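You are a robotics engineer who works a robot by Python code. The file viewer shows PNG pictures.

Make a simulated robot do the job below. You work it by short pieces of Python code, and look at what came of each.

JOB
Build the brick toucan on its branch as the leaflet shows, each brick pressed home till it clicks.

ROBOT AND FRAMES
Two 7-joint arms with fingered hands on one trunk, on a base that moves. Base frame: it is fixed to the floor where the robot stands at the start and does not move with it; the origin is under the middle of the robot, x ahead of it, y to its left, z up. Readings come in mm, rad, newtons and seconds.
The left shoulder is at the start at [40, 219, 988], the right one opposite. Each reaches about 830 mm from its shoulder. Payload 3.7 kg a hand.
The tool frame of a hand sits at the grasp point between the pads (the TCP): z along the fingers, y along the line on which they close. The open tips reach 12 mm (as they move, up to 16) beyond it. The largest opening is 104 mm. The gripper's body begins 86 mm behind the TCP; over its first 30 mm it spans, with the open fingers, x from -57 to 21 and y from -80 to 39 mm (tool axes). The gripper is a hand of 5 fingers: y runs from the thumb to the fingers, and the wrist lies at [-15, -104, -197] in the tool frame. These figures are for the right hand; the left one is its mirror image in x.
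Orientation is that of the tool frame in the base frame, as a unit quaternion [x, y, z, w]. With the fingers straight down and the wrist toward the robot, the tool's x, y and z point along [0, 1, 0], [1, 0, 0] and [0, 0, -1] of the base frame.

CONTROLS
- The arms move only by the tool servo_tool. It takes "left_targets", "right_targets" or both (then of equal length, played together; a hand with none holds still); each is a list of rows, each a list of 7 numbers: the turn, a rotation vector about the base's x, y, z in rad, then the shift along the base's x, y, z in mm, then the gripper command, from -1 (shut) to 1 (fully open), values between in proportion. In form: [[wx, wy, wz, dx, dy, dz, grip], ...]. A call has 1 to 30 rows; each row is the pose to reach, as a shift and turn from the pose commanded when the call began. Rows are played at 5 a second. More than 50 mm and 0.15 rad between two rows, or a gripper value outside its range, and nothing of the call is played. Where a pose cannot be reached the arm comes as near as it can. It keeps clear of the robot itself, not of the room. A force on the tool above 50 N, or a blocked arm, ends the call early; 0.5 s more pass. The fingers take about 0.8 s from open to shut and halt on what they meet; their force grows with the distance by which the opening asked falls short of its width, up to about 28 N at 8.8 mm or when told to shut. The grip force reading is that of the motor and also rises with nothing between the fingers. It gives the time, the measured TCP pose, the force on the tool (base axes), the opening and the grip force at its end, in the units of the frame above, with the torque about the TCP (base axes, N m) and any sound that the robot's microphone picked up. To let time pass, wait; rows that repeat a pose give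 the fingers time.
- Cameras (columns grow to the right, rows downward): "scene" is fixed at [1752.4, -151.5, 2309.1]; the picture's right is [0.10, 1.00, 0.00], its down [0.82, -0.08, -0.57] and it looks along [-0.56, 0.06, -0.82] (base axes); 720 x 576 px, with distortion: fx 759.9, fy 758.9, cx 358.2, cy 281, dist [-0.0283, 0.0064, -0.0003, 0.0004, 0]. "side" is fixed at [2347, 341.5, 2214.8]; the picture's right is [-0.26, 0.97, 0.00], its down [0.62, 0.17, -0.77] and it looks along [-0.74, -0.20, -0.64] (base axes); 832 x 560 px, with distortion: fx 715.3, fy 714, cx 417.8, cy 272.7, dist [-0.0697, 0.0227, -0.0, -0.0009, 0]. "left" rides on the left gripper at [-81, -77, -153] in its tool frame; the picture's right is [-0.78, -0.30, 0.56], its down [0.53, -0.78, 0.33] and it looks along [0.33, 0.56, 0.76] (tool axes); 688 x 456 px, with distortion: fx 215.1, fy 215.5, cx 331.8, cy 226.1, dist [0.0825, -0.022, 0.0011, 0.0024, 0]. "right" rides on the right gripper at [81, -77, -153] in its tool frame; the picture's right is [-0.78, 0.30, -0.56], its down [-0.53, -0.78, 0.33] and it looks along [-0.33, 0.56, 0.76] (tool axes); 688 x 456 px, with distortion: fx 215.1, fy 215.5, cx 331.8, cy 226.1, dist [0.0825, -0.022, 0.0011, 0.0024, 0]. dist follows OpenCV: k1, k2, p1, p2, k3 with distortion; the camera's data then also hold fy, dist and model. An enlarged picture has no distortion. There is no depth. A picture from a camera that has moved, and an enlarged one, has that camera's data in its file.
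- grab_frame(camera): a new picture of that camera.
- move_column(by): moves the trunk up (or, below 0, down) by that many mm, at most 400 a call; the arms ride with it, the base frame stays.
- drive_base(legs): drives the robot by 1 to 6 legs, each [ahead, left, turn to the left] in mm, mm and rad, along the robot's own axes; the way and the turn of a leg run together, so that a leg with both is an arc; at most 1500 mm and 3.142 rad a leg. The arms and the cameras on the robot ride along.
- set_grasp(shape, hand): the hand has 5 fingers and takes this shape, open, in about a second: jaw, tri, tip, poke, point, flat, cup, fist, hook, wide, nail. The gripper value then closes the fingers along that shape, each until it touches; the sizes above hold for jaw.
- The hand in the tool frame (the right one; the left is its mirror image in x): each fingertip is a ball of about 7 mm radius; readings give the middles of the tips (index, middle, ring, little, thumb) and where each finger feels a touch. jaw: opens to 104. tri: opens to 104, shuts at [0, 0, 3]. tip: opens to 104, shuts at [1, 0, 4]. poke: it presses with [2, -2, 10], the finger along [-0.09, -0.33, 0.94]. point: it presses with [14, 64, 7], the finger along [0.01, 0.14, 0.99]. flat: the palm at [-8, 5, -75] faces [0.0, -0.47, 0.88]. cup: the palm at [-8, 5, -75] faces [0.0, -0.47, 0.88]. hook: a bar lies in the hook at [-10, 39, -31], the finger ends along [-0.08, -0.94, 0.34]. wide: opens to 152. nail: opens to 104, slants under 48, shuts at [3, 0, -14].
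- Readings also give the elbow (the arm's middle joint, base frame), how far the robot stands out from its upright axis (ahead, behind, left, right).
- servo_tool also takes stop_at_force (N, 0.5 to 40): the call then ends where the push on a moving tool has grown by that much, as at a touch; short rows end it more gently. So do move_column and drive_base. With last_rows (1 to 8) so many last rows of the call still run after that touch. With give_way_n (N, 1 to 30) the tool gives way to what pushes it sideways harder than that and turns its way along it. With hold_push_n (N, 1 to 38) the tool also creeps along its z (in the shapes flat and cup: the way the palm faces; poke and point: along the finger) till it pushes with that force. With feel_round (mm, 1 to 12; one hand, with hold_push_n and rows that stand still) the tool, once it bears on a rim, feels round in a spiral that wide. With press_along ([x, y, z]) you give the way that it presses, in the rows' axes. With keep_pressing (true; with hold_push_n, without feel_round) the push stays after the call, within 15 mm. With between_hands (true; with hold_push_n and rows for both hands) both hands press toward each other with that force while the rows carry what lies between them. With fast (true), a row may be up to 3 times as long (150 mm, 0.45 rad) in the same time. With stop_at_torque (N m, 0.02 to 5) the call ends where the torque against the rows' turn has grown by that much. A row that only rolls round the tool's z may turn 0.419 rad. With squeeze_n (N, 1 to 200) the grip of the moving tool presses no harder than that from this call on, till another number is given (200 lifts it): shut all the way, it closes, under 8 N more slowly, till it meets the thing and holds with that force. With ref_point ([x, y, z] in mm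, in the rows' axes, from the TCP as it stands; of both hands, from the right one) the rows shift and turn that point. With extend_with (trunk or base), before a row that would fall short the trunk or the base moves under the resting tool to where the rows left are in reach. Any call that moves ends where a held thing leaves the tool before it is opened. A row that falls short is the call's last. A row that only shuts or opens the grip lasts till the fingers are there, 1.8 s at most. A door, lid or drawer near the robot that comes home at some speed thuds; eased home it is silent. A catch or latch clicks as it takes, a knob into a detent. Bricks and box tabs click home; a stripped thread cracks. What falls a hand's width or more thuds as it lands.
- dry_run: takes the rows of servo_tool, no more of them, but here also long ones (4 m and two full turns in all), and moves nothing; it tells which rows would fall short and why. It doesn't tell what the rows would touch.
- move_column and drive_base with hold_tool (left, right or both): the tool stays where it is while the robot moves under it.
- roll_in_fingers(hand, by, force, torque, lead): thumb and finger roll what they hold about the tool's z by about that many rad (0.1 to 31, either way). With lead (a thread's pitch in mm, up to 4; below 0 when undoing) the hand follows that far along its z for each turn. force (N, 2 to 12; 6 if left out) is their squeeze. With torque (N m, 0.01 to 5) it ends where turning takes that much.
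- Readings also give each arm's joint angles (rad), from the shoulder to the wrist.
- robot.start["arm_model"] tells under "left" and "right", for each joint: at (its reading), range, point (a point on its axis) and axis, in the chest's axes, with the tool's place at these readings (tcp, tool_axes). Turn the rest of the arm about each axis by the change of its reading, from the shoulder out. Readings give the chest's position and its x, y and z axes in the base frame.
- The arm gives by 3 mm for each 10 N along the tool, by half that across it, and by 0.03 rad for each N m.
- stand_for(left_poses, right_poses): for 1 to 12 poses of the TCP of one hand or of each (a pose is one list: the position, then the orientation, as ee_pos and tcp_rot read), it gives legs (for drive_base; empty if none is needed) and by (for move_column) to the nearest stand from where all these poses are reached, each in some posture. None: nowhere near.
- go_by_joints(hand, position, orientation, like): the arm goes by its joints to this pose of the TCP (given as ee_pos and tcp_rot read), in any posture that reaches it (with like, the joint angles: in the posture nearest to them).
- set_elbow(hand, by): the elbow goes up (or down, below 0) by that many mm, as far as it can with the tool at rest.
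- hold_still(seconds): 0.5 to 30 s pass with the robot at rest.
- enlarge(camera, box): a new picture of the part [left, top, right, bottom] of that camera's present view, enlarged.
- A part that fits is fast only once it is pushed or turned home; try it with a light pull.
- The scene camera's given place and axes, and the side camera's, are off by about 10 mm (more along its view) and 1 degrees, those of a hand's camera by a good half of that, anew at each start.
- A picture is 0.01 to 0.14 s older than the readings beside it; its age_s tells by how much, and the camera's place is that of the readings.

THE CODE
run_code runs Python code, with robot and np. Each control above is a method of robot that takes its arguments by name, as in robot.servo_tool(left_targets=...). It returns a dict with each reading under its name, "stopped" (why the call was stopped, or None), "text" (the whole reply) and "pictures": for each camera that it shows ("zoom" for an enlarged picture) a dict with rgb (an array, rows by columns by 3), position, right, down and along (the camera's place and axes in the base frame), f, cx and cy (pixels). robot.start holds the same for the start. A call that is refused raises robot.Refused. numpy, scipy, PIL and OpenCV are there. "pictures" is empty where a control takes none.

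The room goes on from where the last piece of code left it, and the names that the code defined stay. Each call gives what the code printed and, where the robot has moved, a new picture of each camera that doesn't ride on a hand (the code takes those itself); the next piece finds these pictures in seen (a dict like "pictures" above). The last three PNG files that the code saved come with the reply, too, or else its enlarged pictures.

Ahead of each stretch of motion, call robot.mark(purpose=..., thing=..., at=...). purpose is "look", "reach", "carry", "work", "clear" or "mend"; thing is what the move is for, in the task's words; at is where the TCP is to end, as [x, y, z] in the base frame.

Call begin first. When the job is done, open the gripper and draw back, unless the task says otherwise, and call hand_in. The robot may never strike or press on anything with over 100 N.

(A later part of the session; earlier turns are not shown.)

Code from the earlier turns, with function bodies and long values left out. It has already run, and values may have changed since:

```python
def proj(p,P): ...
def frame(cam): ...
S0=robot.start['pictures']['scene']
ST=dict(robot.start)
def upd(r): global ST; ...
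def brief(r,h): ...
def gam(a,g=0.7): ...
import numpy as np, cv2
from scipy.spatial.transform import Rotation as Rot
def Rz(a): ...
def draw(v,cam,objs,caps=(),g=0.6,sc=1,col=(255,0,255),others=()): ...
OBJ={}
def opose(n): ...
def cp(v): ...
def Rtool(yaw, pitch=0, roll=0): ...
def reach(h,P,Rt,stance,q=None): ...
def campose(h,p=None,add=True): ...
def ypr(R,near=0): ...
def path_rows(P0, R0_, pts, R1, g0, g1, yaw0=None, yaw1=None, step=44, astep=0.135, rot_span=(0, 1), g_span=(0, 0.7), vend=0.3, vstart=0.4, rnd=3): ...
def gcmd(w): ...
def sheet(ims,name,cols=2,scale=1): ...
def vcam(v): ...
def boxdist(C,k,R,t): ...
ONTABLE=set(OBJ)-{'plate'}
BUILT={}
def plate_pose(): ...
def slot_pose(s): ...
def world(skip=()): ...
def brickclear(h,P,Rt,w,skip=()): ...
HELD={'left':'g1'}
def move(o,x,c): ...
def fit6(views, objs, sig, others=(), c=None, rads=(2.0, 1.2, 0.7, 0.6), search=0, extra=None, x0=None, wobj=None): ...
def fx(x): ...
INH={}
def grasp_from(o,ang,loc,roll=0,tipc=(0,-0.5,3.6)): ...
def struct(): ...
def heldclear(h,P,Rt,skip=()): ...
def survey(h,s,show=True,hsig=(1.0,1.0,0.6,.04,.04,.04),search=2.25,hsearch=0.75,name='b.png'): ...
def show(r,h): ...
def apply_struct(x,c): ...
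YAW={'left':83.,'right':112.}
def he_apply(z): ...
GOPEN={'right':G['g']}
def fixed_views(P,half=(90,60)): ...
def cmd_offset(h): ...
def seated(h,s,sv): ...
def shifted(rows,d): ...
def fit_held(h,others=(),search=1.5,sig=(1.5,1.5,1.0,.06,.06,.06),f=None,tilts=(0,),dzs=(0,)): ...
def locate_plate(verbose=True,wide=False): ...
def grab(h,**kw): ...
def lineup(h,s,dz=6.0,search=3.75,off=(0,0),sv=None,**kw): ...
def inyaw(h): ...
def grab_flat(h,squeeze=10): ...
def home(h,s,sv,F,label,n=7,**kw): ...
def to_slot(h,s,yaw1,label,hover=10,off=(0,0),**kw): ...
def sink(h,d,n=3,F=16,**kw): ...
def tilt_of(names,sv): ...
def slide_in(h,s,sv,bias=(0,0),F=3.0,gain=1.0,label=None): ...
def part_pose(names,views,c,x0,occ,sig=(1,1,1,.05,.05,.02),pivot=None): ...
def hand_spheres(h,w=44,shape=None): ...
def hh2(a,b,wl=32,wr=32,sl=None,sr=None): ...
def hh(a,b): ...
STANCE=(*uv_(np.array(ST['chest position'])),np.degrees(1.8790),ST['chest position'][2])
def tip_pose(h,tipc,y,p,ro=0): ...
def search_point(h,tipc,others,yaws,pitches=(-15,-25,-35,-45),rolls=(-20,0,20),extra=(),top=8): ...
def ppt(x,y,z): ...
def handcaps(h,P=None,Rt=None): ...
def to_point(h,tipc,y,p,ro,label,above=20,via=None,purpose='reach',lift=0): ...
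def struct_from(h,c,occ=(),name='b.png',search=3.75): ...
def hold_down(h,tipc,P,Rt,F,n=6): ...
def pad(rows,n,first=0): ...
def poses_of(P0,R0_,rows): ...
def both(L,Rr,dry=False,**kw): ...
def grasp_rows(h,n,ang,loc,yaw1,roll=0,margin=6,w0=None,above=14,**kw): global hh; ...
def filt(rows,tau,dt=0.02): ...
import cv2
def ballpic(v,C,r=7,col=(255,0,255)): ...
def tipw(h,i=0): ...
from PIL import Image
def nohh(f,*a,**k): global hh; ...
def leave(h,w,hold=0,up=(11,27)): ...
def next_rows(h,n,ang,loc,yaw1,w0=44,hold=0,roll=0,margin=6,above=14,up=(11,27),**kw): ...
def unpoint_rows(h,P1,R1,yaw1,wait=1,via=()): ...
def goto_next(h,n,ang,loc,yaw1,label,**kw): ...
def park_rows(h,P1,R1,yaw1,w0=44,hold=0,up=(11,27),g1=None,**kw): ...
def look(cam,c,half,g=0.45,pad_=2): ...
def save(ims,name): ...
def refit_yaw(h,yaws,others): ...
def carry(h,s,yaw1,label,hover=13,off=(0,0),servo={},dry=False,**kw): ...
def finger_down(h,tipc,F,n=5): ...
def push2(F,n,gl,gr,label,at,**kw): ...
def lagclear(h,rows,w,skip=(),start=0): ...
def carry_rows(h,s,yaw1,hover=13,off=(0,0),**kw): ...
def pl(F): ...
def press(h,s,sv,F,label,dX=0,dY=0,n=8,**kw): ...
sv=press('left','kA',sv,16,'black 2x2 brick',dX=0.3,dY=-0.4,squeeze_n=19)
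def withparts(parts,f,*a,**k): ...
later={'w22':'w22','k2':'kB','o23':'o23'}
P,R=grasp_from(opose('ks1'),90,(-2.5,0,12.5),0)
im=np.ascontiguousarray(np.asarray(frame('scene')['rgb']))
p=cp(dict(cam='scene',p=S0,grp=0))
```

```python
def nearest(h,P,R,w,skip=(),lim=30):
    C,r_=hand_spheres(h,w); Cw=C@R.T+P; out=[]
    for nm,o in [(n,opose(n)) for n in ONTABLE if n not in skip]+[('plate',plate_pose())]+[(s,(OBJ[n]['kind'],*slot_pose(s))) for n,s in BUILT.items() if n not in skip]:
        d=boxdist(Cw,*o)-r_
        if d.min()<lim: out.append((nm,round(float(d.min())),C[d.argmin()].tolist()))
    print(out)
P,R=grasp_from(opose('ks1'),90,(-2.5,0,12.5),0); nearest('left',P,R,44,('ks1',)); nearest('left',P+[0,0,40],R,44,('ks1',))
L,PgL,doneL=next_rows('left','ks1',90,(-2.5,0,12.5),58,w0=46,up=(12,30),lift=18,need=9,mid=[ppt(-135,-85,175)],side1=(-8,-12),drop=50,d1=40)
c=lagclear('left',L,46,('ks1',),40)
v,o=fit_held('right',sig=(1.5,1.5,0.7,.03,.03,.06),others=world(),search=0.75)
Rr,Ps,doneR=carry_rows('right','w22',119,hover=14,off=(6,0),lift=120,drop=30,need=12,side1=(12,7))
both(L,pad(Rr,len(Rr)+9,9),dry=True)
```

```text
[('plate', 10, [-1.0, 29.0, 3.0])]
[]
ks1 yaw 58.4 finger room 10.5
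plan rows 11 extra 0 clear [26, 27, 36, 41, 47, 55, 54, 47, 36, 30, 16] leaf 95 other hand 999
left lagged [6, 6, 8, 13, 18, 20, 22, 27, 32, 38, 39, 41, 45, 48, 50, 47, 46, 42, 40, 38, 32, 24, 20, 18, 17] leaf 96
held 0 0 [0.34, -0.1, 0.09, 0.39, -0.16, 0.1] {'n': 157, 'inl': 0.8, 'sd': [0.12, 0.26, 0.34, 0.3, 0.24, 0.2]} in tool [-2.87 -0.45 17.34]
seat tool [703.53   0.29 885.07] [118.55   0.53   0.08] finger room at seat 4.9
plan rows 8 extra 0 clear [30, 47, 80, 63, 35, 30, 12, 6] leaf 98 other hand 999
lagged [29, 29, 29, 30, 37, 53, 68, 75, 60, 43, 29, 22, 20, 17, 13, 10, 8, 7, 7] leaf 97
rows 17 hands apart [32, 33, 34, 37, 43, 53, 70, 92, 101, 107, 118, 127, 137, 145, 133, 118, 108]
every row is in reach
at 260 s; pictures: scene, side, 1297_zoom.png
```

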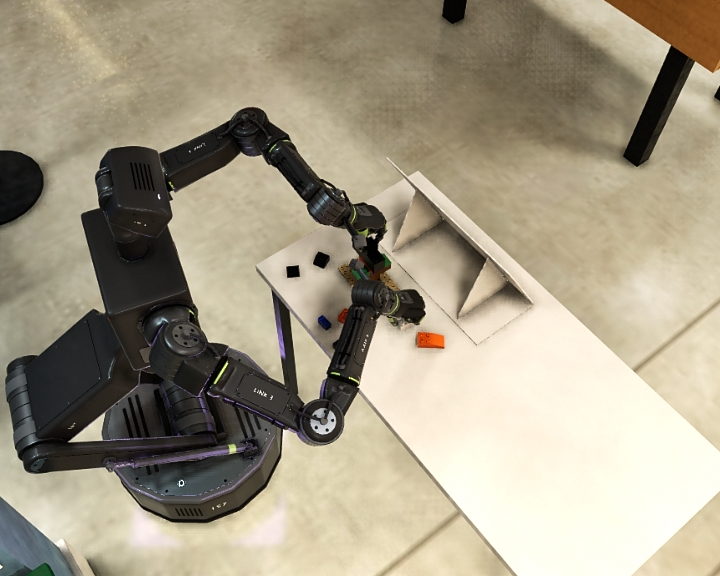

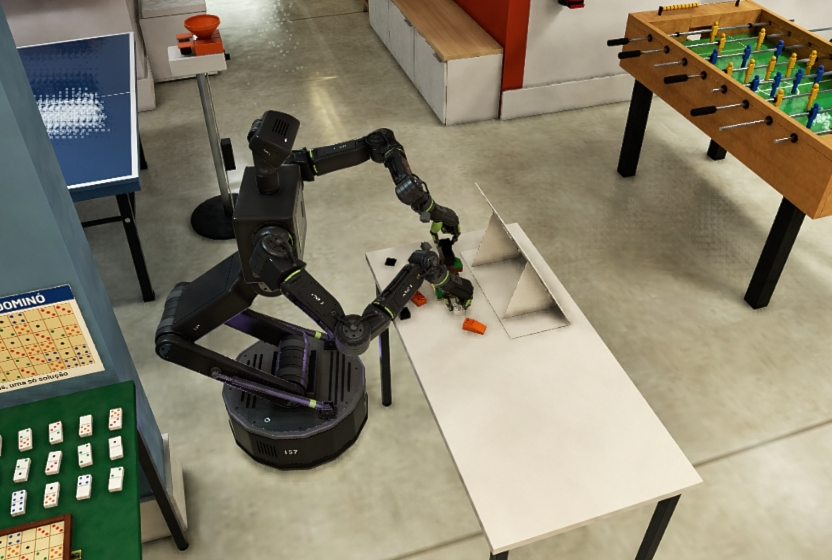

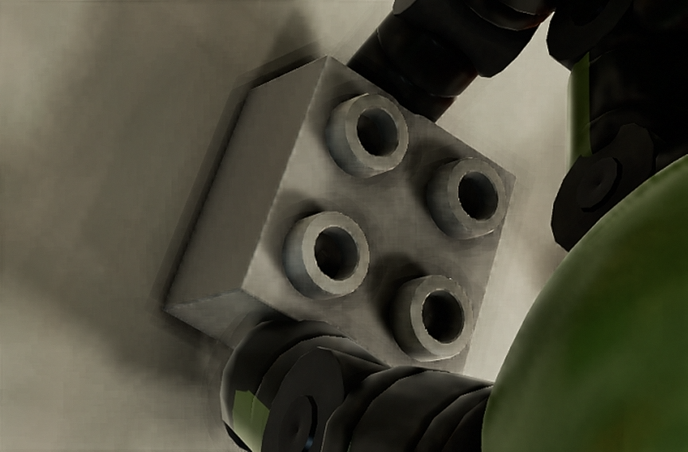

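```python
robot.mark(purpose='carry',thing='white 2x2 brick',at=[float(x) for x in Ps])
Rr=pad(Rr,len(Rr)+9,9); n=max(len(L),len(Rr))
r=upd(robot.servo_tool(left_targets=pad(L,n),right_targets=pad(Rr,n))); brief(r,'left'); brief(r,'right'); doneL(); doneR()
sv=survey('right','w22',search=4.5,hsearch=1.5); print(inyaw('right'))
```

```text
t 264.3 stop: None | pos [616.2, -126.6, 771.3] F [0.7, 1.0, 0.4] T [0.0, 0.0, 0.02] w 44.9 ff 0.1 {}
t 264.3 stop: None | pos [708.3, 2.5, 898.9] F [0.9, -0.6, 0.5] T [0.03, -0.05, 0.02] w 27.5 ff 16.8 {}
held 0 0 [-0.68, 0.11, 0.01, -0.81, -0.02, 1.65] {'n': 160, 'inl': 0.81, 'sd': [0.08, 0.22, 0.3, 0.28, 0.23, 0.19]} in tool [-2.26 -0.12 17.33]
struct [0.13, 0.35, -0.78, -0.06, 0.4, 0.01] {'n': 2047, 'inl': 0.65, 'sd': [0.03, 0.06, 0.13, 0.03, 0.02, 0.03]} 
 brick off seat (plate XYZ) [ 4.52  0.32 13.48] turn [-1.12 -0.    1.81]
-1.47
at 264 s; pictures: scene, side, b.png
```

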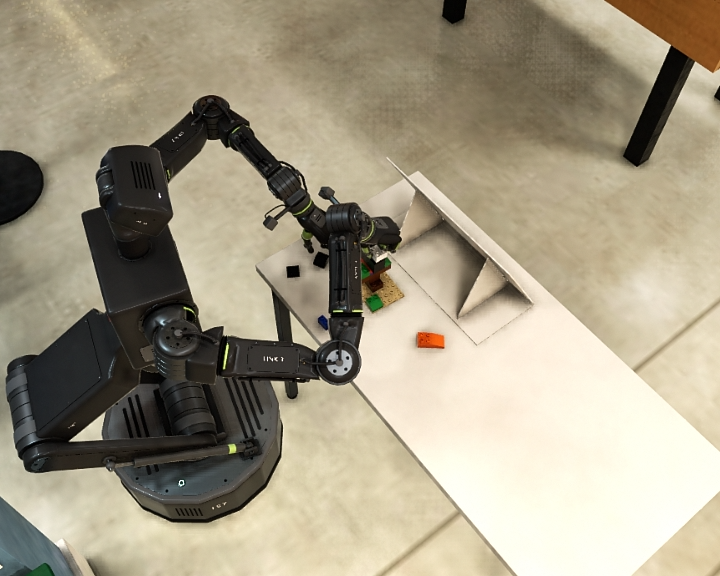

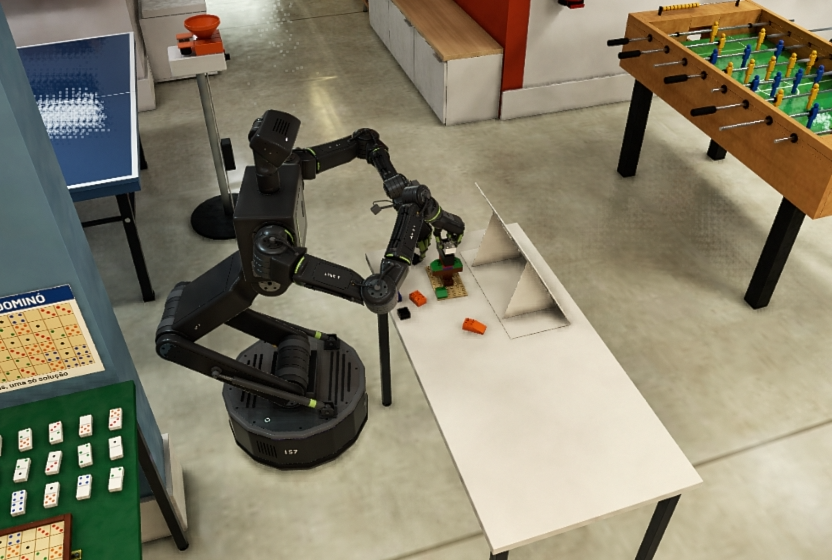

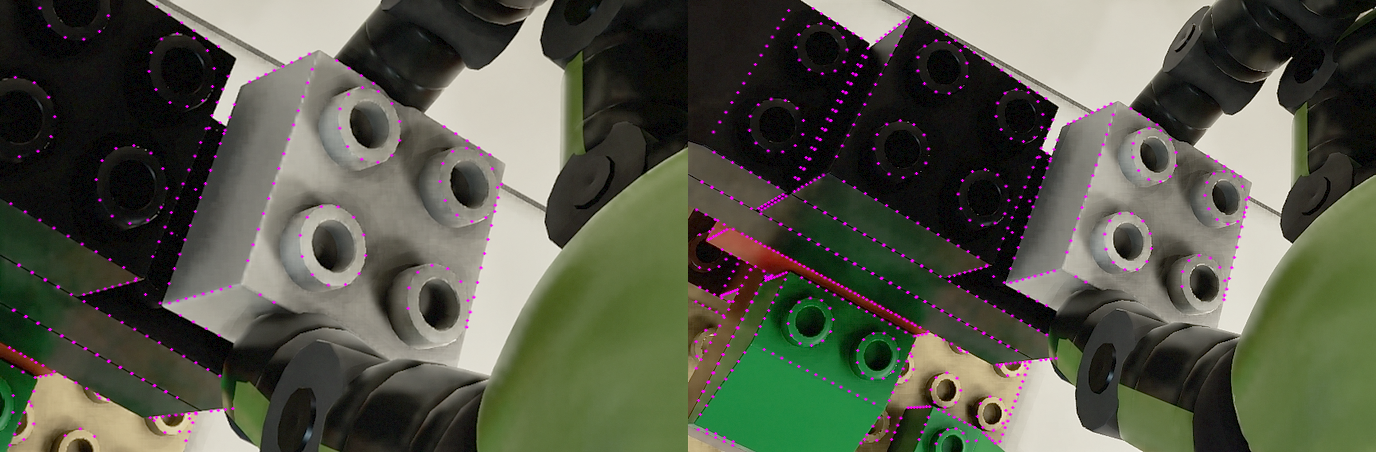

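```python
sv=lineup('right','w22',dz=6.2,off=(0.9,0),sv=sv); print(inyaw('right'))
```

```text
t 265.0 stop: None | pos [706.5, 0.2, 890.8] F [0.0, 0.8, 0.0] T [0.01, 0.04, 0.0] w 27.5 ff 16.9 {}
held 0 0 [-0.03, 0.01, 0.02, -0.03, 0.07, 0.02] {'n': 144, 'inl': 0.83, 'sd': [0.11, 0.27, 0.34, 0.3, 0.27, 0.19]} in tool [-2.22 -0.1  17.32]
struct [1.2, -1.09, -0.25, -0.08, 0.36, 0.01] {'n': 1946, 'inl': 0.66, 'sd': [0.03, 0.06, 0.13, 0.03, 0.02, 0.03]} 
 brick off seat (plate XYZ) [1.71 0.25 6.66] turn [0.01 0.32 0.08]
-1.49
at 265 s; pictures: scene, side, b.png
```

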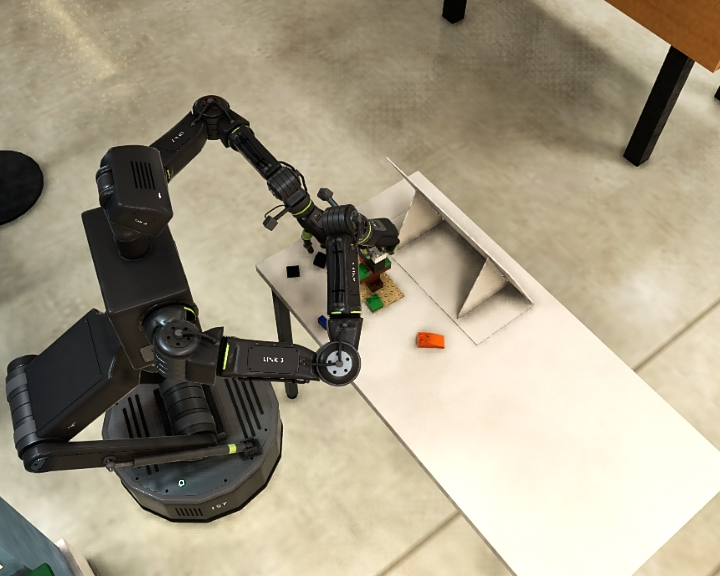

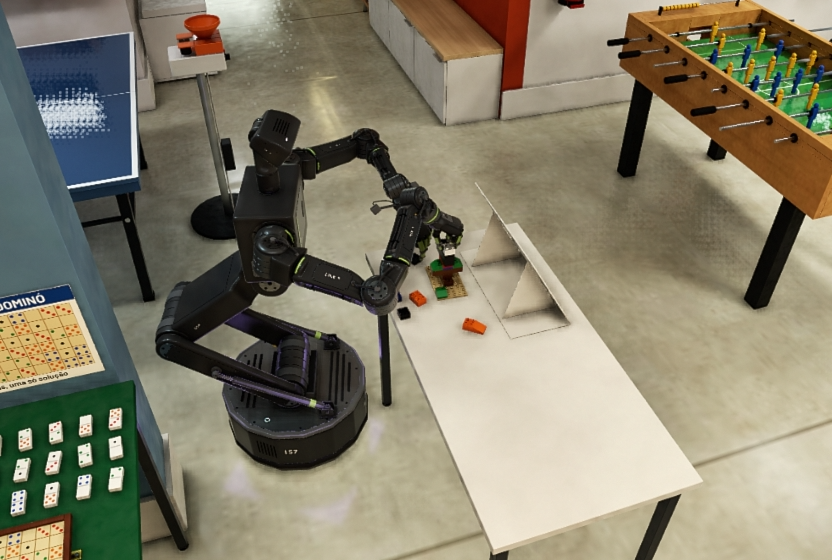

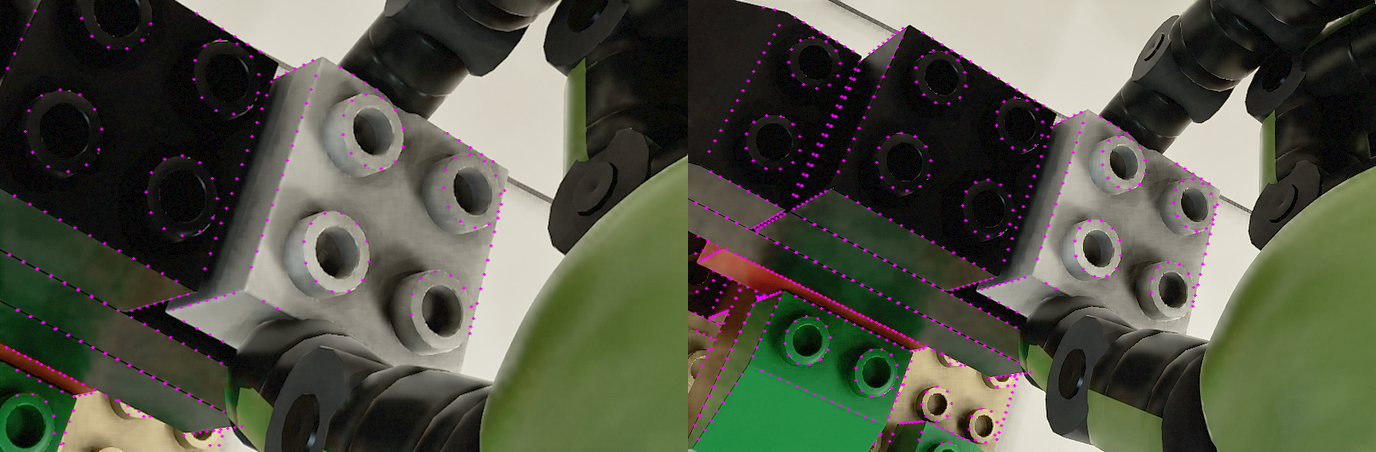

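```python
apply_struct(sv['x'],sv['c'])
sv=slide_in('right','w22',sv,F=3,gain=1.0,label='white 2x2 brick'); print(pl(ST['right_force']))
```

```text
t 265.9 stop: None | pos [706.1, -0.9, 888.6] F [0.0, 0.9, 0.2] T [0.0, -0.01, 0.07] w 26.9 ff 17.0 {}
[] None [1.3, 19.9, 3.3] [0.6, -20.4, 3.1]
held 0 0 [-0.37, -0.11, -0.05, 0.57, -0.59, -0.73] {'n': 139, 'inl': 0.78, 'sd': [0.14, 0.35, 0.45, 0.33, 0.31, 0.2]} in tool [-2.03 -0.   17.34]
struct [1.02, 0.11, 0.29, -0.07, 0.32, -0.13] {'n': 1962, 'inl': 0.66, 'sd': [0.03, 0.07, 0.13, 0.03, 0.02, 0.03]} 
 brick off seat (plate XYZ) [0.16 0.17 3.37] turn [ 0.24 -0.47 -0.45]
[0.4 0.8 0.2]
at 266 s; pictures: scene, side, b.png
```

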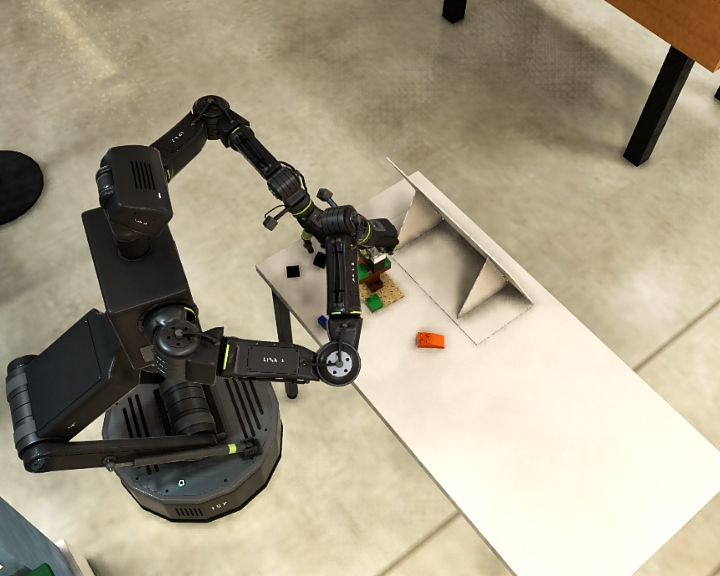

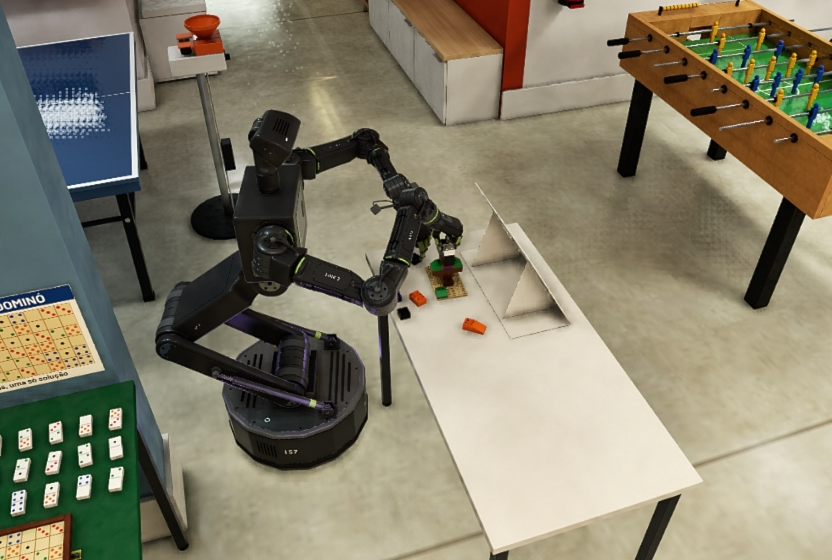

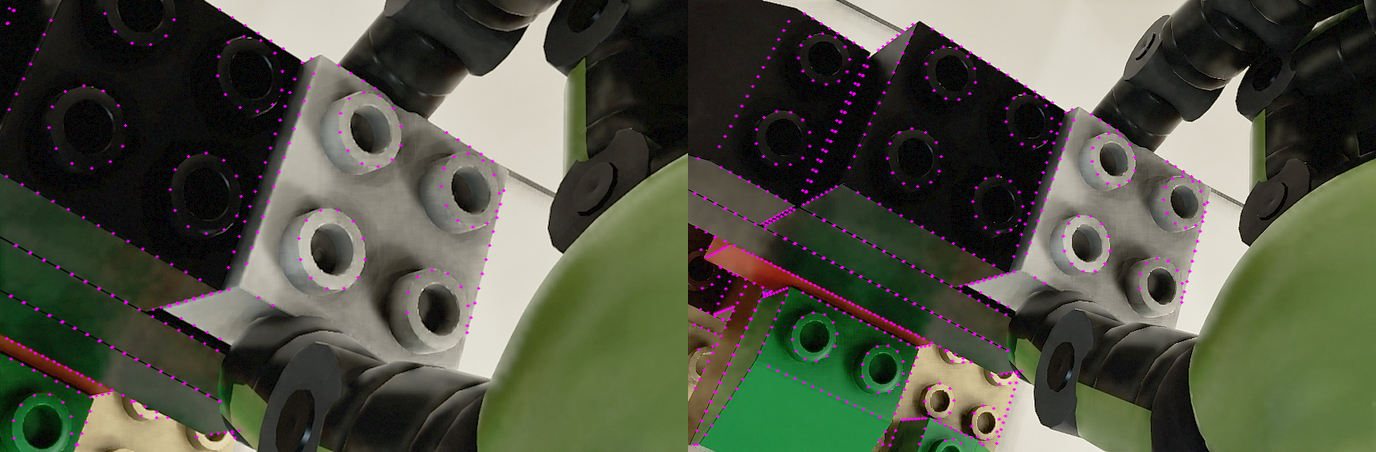

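```python
apply_struct(sv['x'],sv['c'])
sv=press('right','w22',sv,16,'white 2x2 brick',dX=-0.2,dY=-0.2,squeeze_n=19,n=9)
```

```text
t 267.9 stop: None | pos [703.7, -1.6, 883.7] F [1.4, -0.3, 16.1] T [-0.05, -0.01, 0.07] w 26.5 ff 19.3 {'heard': 'click'}
['heard: click'] [1.43, -0.4, 13.61] [0.8, 19.9, 4.1] [0.2, -19.6, 2.3]
force on tool, plate axes [ 1.1 -0.9 16.1] [ 1.1 -1.  13.6]
held 0 0 [0.97, 0.63, 1.33, -0.76, 0.53, -0.02] {'n': 138, 'inl': 0.72, 'sd': [0.17, 0.41, 0.52, 0.34, 0.32, 0.21]} in tool [-2.98  0.03 16.03]
struct [1.25, 0.34, 0.95, -0.23, 0.33, -0.13] {'n': 1950, 'inl': 0.64, 'sd': [0.03, 0.07, 0.13, 0.03, 0.02, 0.03]} 
 brick off seat (plate XYZ) [ 0.25  0.29 -0.59] turn [ 0.4   0.19 -0.58]
HEARD click
at 268 s; pictures: scene, side, b.png
```

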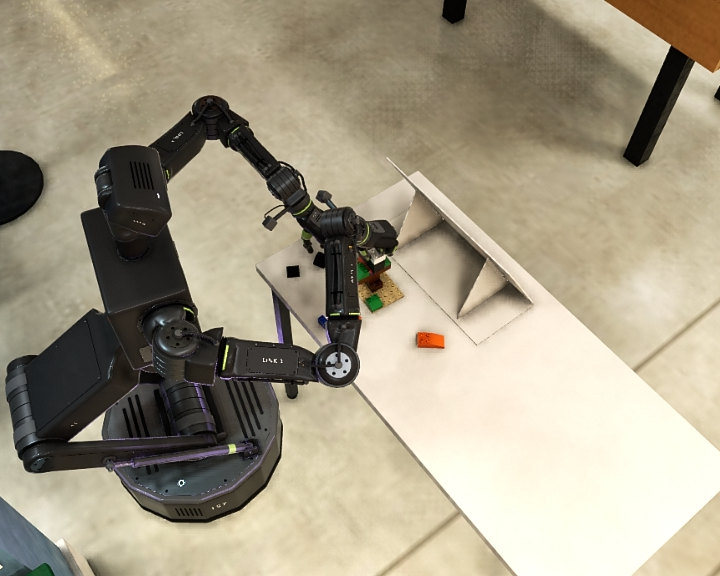

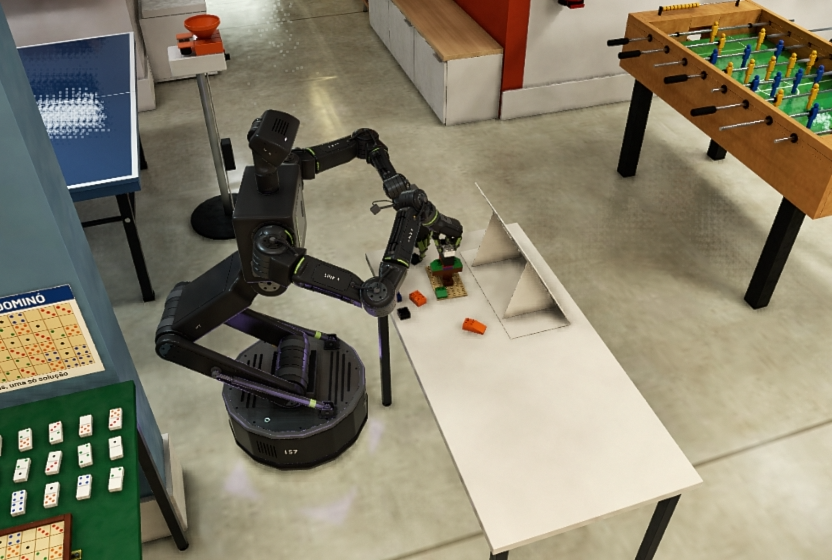

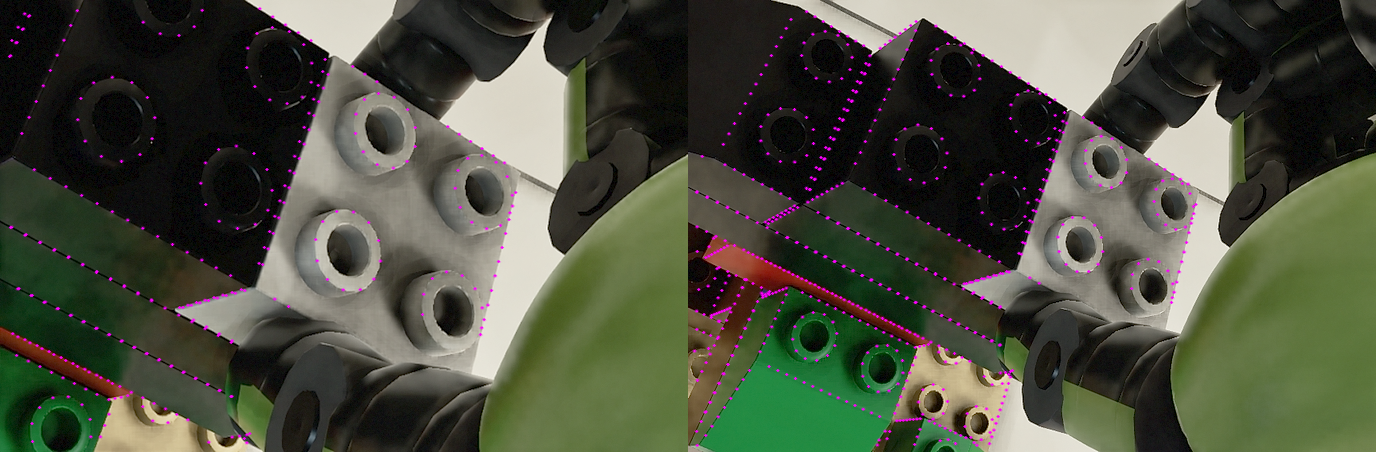

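```python
seated('right','w22',sv)
robot.mark(purpose='reach',thing='black slope (head)',at=[float(x) for x in PgL])
v,o=grab('left',squeeze=10); print(inyaw('left'))
sheet([draw(v,vcam(v),[o],v['caps'],g=0.45)],'a.png',cols=1)
```

```text
ks1 on table [-2.34, -0.79, 0.37, 0.01, -0.01, 0.15] {'n': 135, 'inl': 0.83, 'sd': [0.06, 0.16, 0.25, 0.11, 0.11, 0.23]}
to go (tool axes) [ 2.05  1.33 16.16]
t 270.7 stop: None | pos [616.8, -123.6, 753.5] F [0.8, 0.0, 0.0] T [-0.03, -0.03, 0.01] w 27.5 ff 9.9 {}
grasp error (tool axes) [0.48 2.24 0.7 ] [0.6, 20.1, 4.3] [-0.5, -21.3, 3.3] [[-0.2, 16.3, 4.0], None, None, None, [0.6, -16.0, 4.0]]
held 0 0 [0.44, 2.19, 0.42, 0.39, 0.3, 0.08] {'n': 96, 'inl': 0.82, 'sd': [0.07, 0.25, 0.37, 0.67, 0.54, 0.3]} in tool [-2.09 -0.64 15.02]
-0.23
at 271 s; pictures: scene, side, a.png
```

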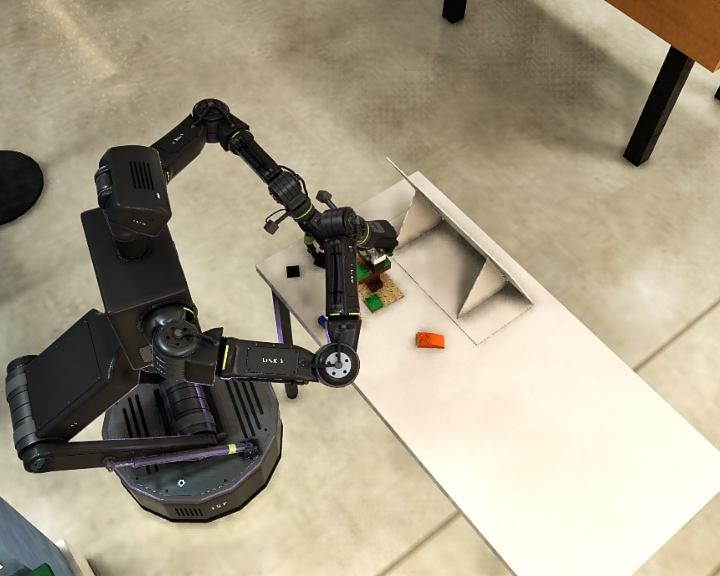

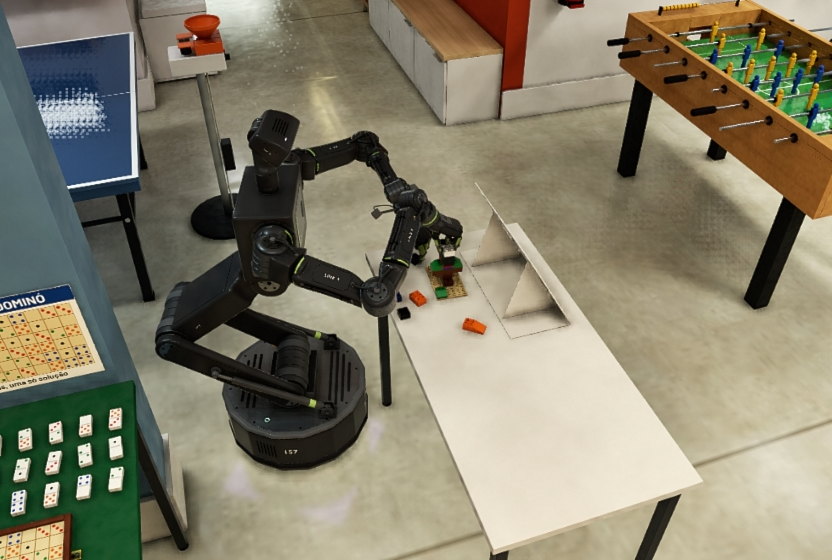

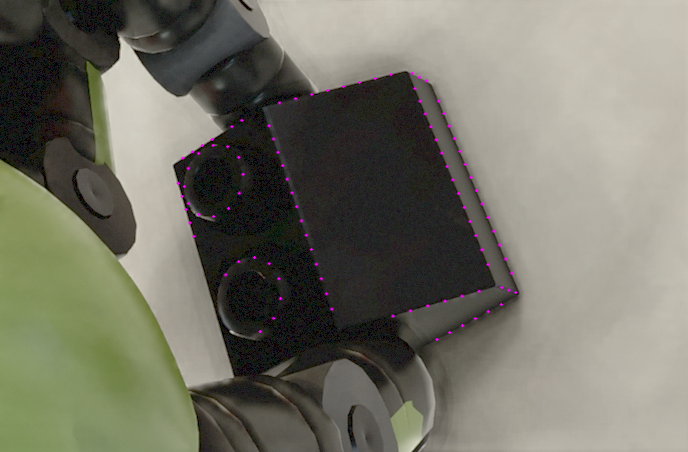

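```python
FV=locate_plate()
Rr,PgR,doneR=next_rows('right','k2',90,(2.5,0,14),125,w0=44,up=(12,30),lift=18,need=14,side0=(25,-5),mid=[ppt(110,-110,165)])
c=lagclear('right',Rr,44,('k2',),40)
P0,R0_=campose('left'); k,Rb,tb=INH['left']; yl=20
t=ppt(-45,-138,0); Rn=Rz(np.radians(yl-90)); R1=Rn@Rb.T; R1=Rtool(ypr(R1,yl)[0],*ypr(R0_,58)[1:]); P1=t-R1@tb; P1[2]=P0[2]+0.2; print(P0,P1,ypr(R1,yl))
rows,ps=path_rows(P0,R0_,[P0+[4,-8,24],(P0+P1)/2+[4,-16,28],P1+[0,0,24],P1],R1,-1,-1,yaw0=58,yaw1=yl,rot_span=(0.1,0.8),vend=0.25)
print([int(min(brickclear('left',P,R,34),heldclear('left',P,R))) for P,R in ps])
g=gcmd(46); last=rows[-1]; rows+=[last,last[:6]+[g],last[:6]+[g]]
PWL=np.array([505,-125,895.]); RWL=Rtool(42,-28); A=P1+[0,0,30]
r2,ps2=path_rows(P0,R0_,[P1,A],R1,g,g)   # only for its form
r3,ps3=path_rows(A,R1,[A+[-10,-5,45],PWL],RWL,g,g,yaw0=yl,yaw1=42,rot_span=(0.15,1),vstart=0.6)
def rel(P0,R0_,ps,g): return [[float(x) for x in(*Rot.from_matrix(R@R0_.T).as_rotvec(),*(P-P0),g)] for P,R in ps]
L=rows+rel(P0,R0_,[(P1+[0,0,12],R1),(A,R1)]+ps3,g)
print([int(brickclear('left',P,R,46)) for P,R in ps3],len(L),len(Rr))
L=shifted(L,-cmd_offset('left').mean(0)*0.5)
both(L,Rr,dry=True)
```

```text
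plate [-0.4, 0.74, -0.08, -0.14, 0.14, -0.02] {'n': 3456, 'inl': 0.7, 'sd': [0.08, 0.04, 0.09, 0.03, 0.04, 0.04]} -> [692.25  -6.95] 28.11
k2 yaw 125.3 finger room 20.6
plan rows 9 extra 0 clear [24, 28, 46, 74, 96, 68, 45, 30, 25] leaf 101 other hand 999
right lagged [5, 5, 7, 11, 16, 19, 22, 28, 40, 56, 70, 83, 91, 73, 57, 43, 34, 28, 25, 24, 24, 24] leaf 100
[ 616.96 -123.75  755.51] [ 717.43 -147.69  755.71] [19.77 -0.19 -0.09]
[25, 27, 23, 21, 25, 34, 36, 34]
[58, 53, 60, 66, 76, 97, 116, 126] 21 14
rows 21 hands apart [99, 93, 85, 82, 82, 83, 88, 103, 114, 115, 115, 109, 106, 109, 143, 181, 215, 252, 284, 306, 318]
every row is in reach
at 271 s; pictures: scene, side, 1341_zoom.png, 1342_zoom.png
```

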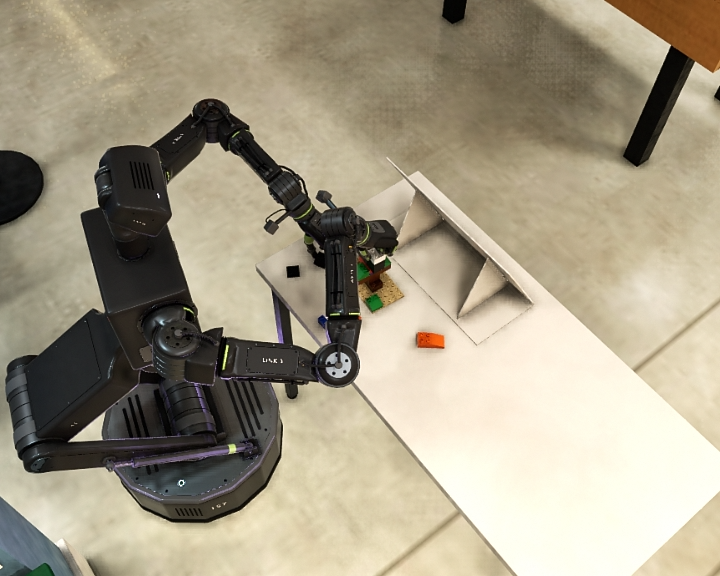

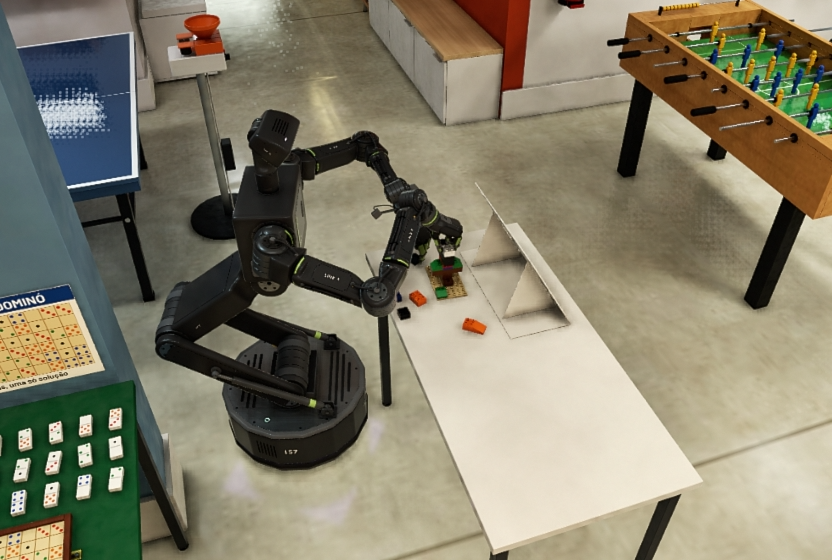

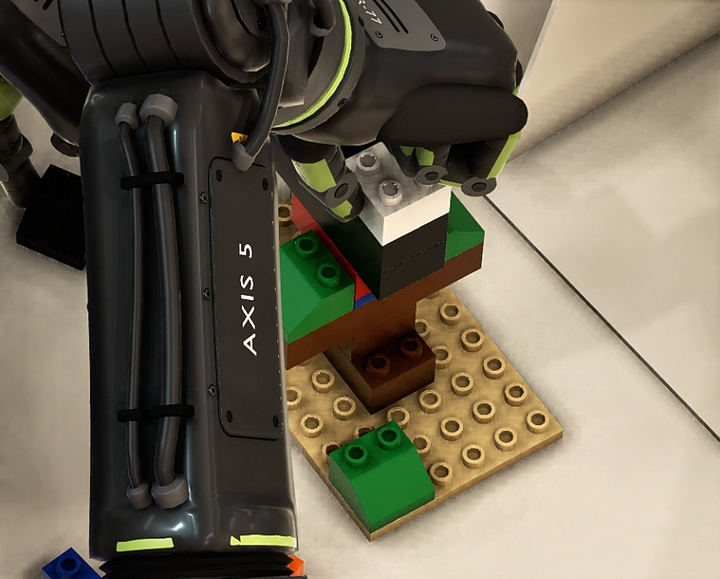

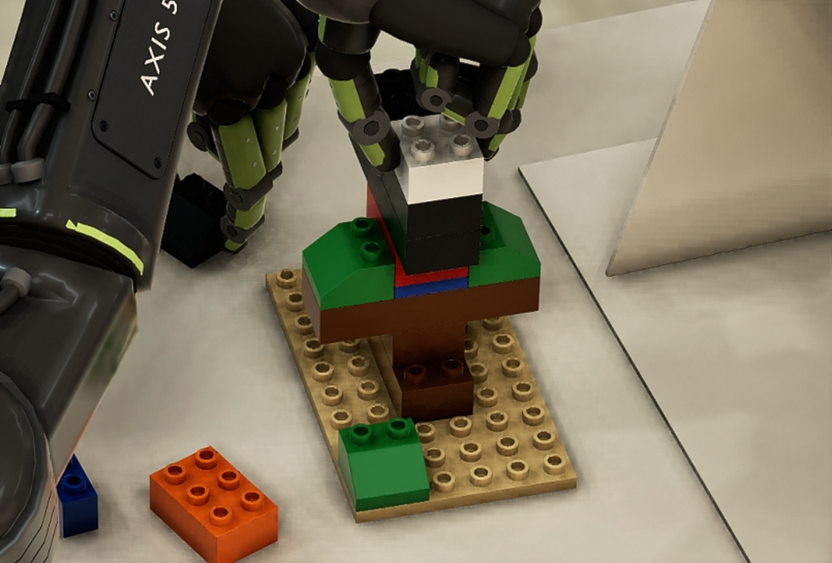

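```python
robot.mark(purpose='carry',thing='black slope (head): lay it ready for the other hand',at=[float(x) for x in P1])
n=max(len(L),len(Rr)); r=upd(robot.servo_tool(left_targets=pad(L,n),right_targets=pad(Rr,n))); brief(r,'left'); brief(r,'right'); doneR()
YAW['left']=42; GOPEN['left']=g; HELD.pop('left'); ONTABLE.add('ks1'); OBJ['ks1']['x']=np.array([t[0],t[1],np.radians(yl-90)])
FV=locate_plate()
F2=fixed_views(t+[0,0,10]); caps=handcaps('left')+handcaps('right')
for v in F2: v['caps']=caps
x,info=fit6(F2,[opose('ks1')],(4,4,0.3,.002,.002,.08),world(('ks1',)),search=3.75); print(fx(x),info)
o=move(opose('ks1'),x,opose('ks1')[2]); OBJ['ks1']['x']=np.array([o[2][0],o[2][1],np.arctan2(o[1][1,0],o[1][0,0])])
save([draw(v,vcam(v),[o],caps,g=0.5) for v in F2],'c.png')
sheet([draw(v,vcam(v),struct(),v['caps'])[:563] for v in FV],'a.png')
```

```text
t 275.3 stop: None | pos [504.0, -123.7, 893.9] F [-0.8, -0.5, 1.4] T [0.07, 0.0, -0.01] w 45.4 ff 0.2 {}
t 275.3 stop: None | pos [877.4, -92.1, 772.7] F [-0.5, -0.2, 0.6] T [-0.01, 0.0, -0.01] w 44.6 ff 0.1 {}
plate [0.38, 0.13, -0.05, -0.14, 0.23, -0.13] {'n': 4327, 'inl': 0.69, 'sd': [0.08, 0.03, 0.09, 0.02, 0.03, 0.03]} -> [692.63  -6.82] 27.98
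[1.85, 0.2, -0.19, -0.0, -0.01, -0.38] {'n': 192, 'inl': 0.65, 'sd': [0.19, 0.05, 0.25, 0.11, 0.11, 0.27]}
at 275 s; pictures: scene, side, c.png, a.png
```

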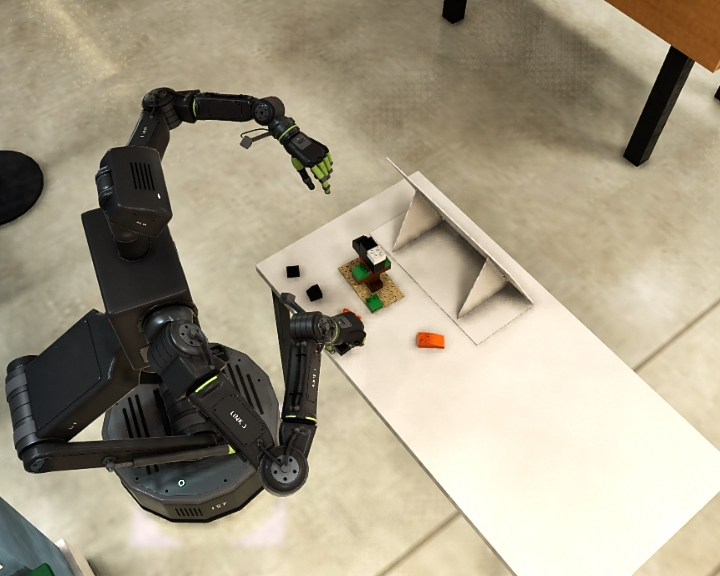

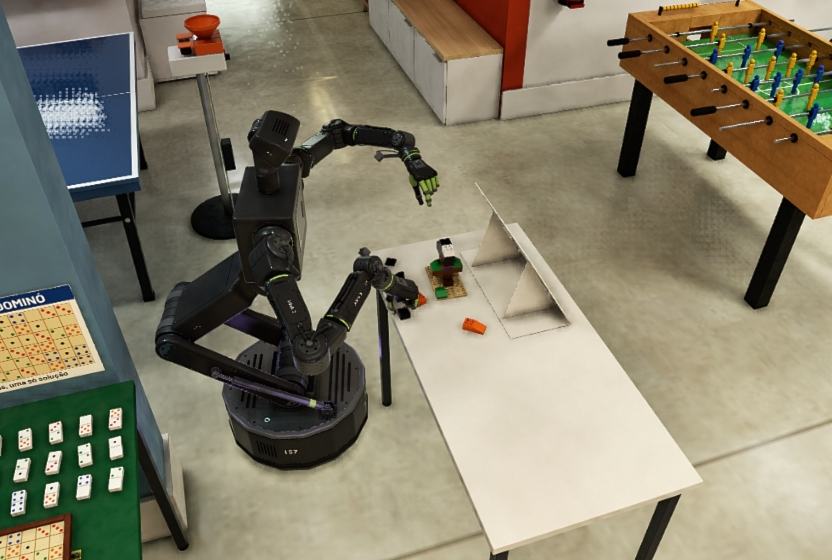

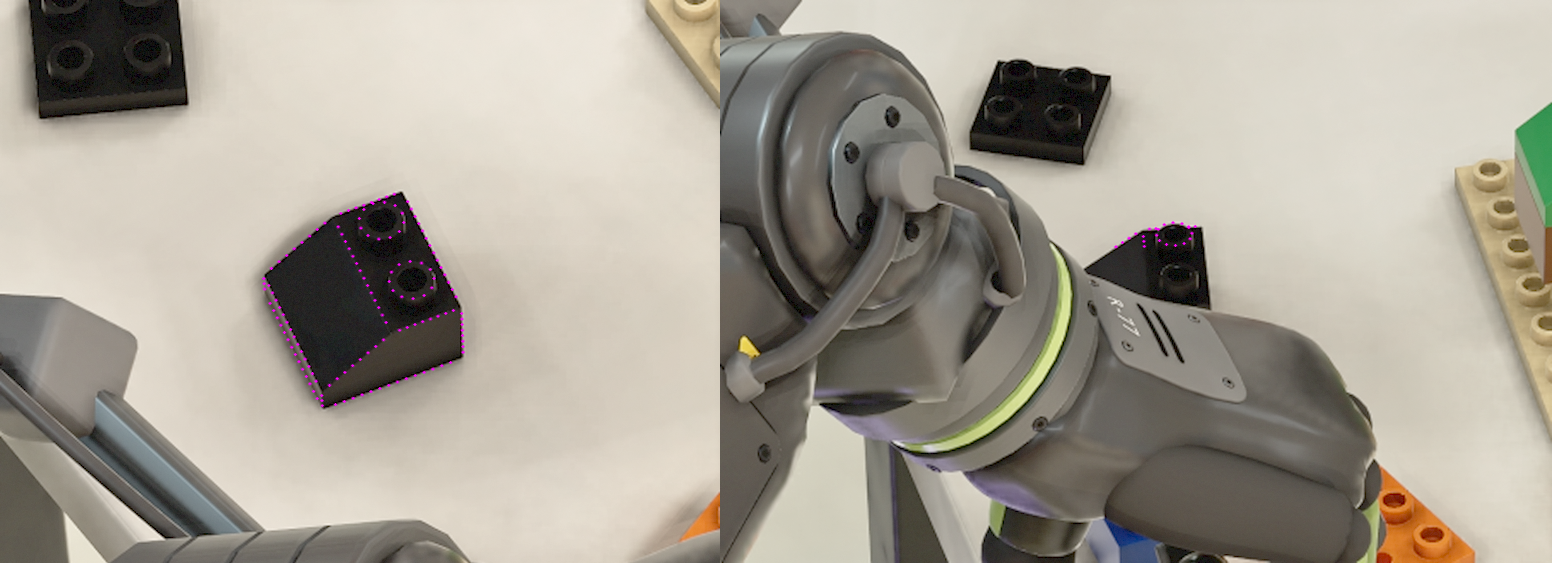

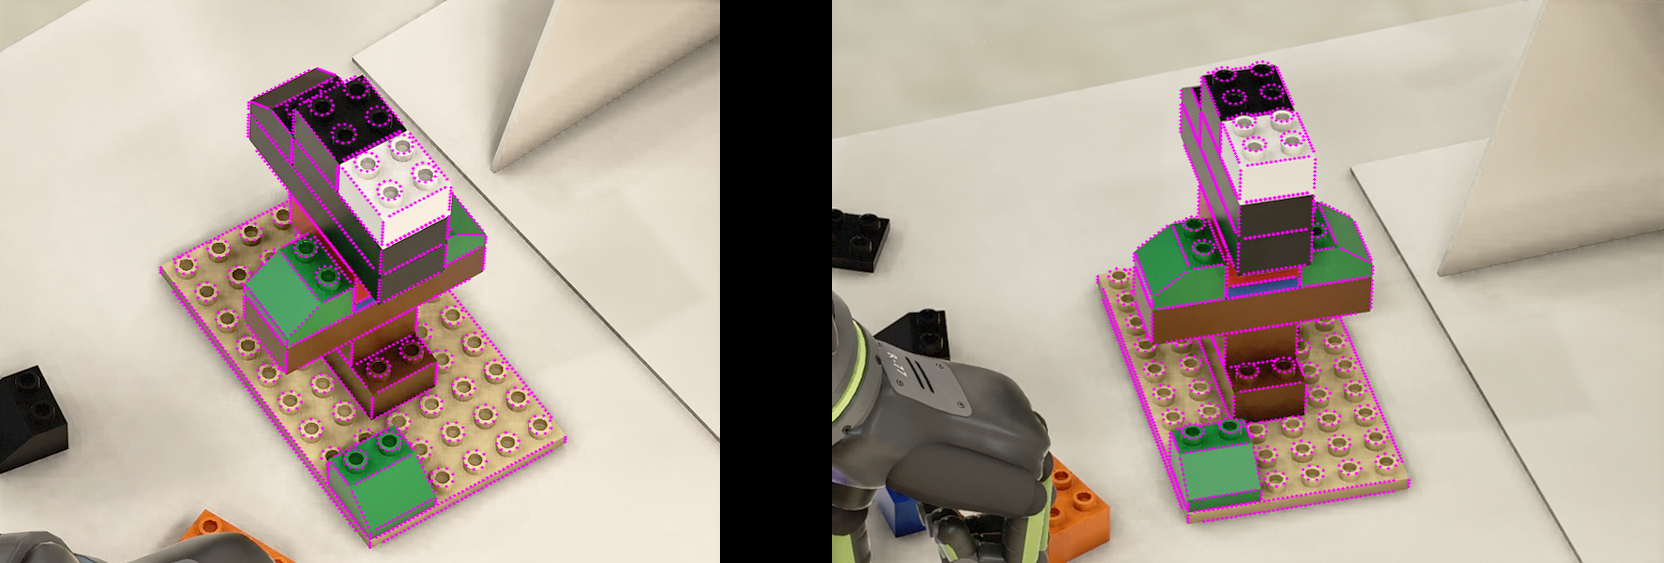

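```python
f1=frame('left'); f2=frame('right'); save([gam(np.asarray(f1['rgb']),0.8),gam(np.asarray(f2['rgb']),0.8)],'c.png')
import glob,os; print(sorted([f for f in glob.glob('*.png') if 'zoom' not in f],key=os.path.getmtime)); print(os.getcwd())
```

```text
['leaflet_full.png', 'b.png', 'a.png', 'c.png']
/workdir/runs/start0
at 275 s; pictures: c.png
```

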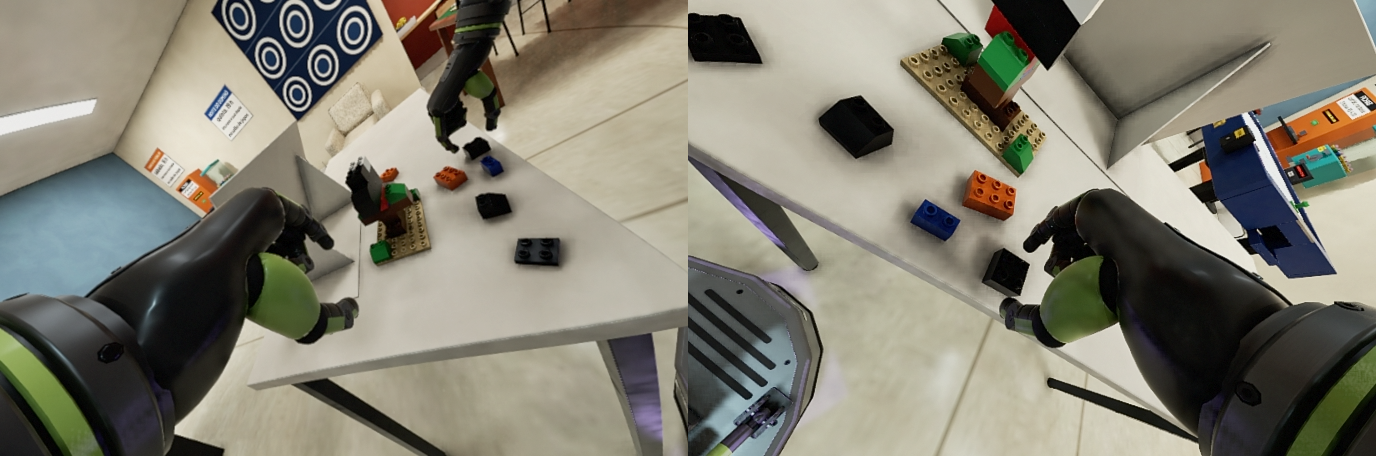

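```python
im=Image.open('leaflet_full.png'); print(im.size); im.save('c.png')
```

```text
(2975, 2058)
at 275 s; pictures: none, as the robot has not moved
```

```python
im=Image.open('leaflet_full.png').convert('RGB'); W,H=im.size
im.resize((W//2,H//2)).save('l1.png'); im.crop((0,int(H*0.62),W,H)).resize((int(W*0.62),int(H*0.38*0.62))).save('l2.png')
```

```text
at 275 s; pictures: l1.png, l2.png
```

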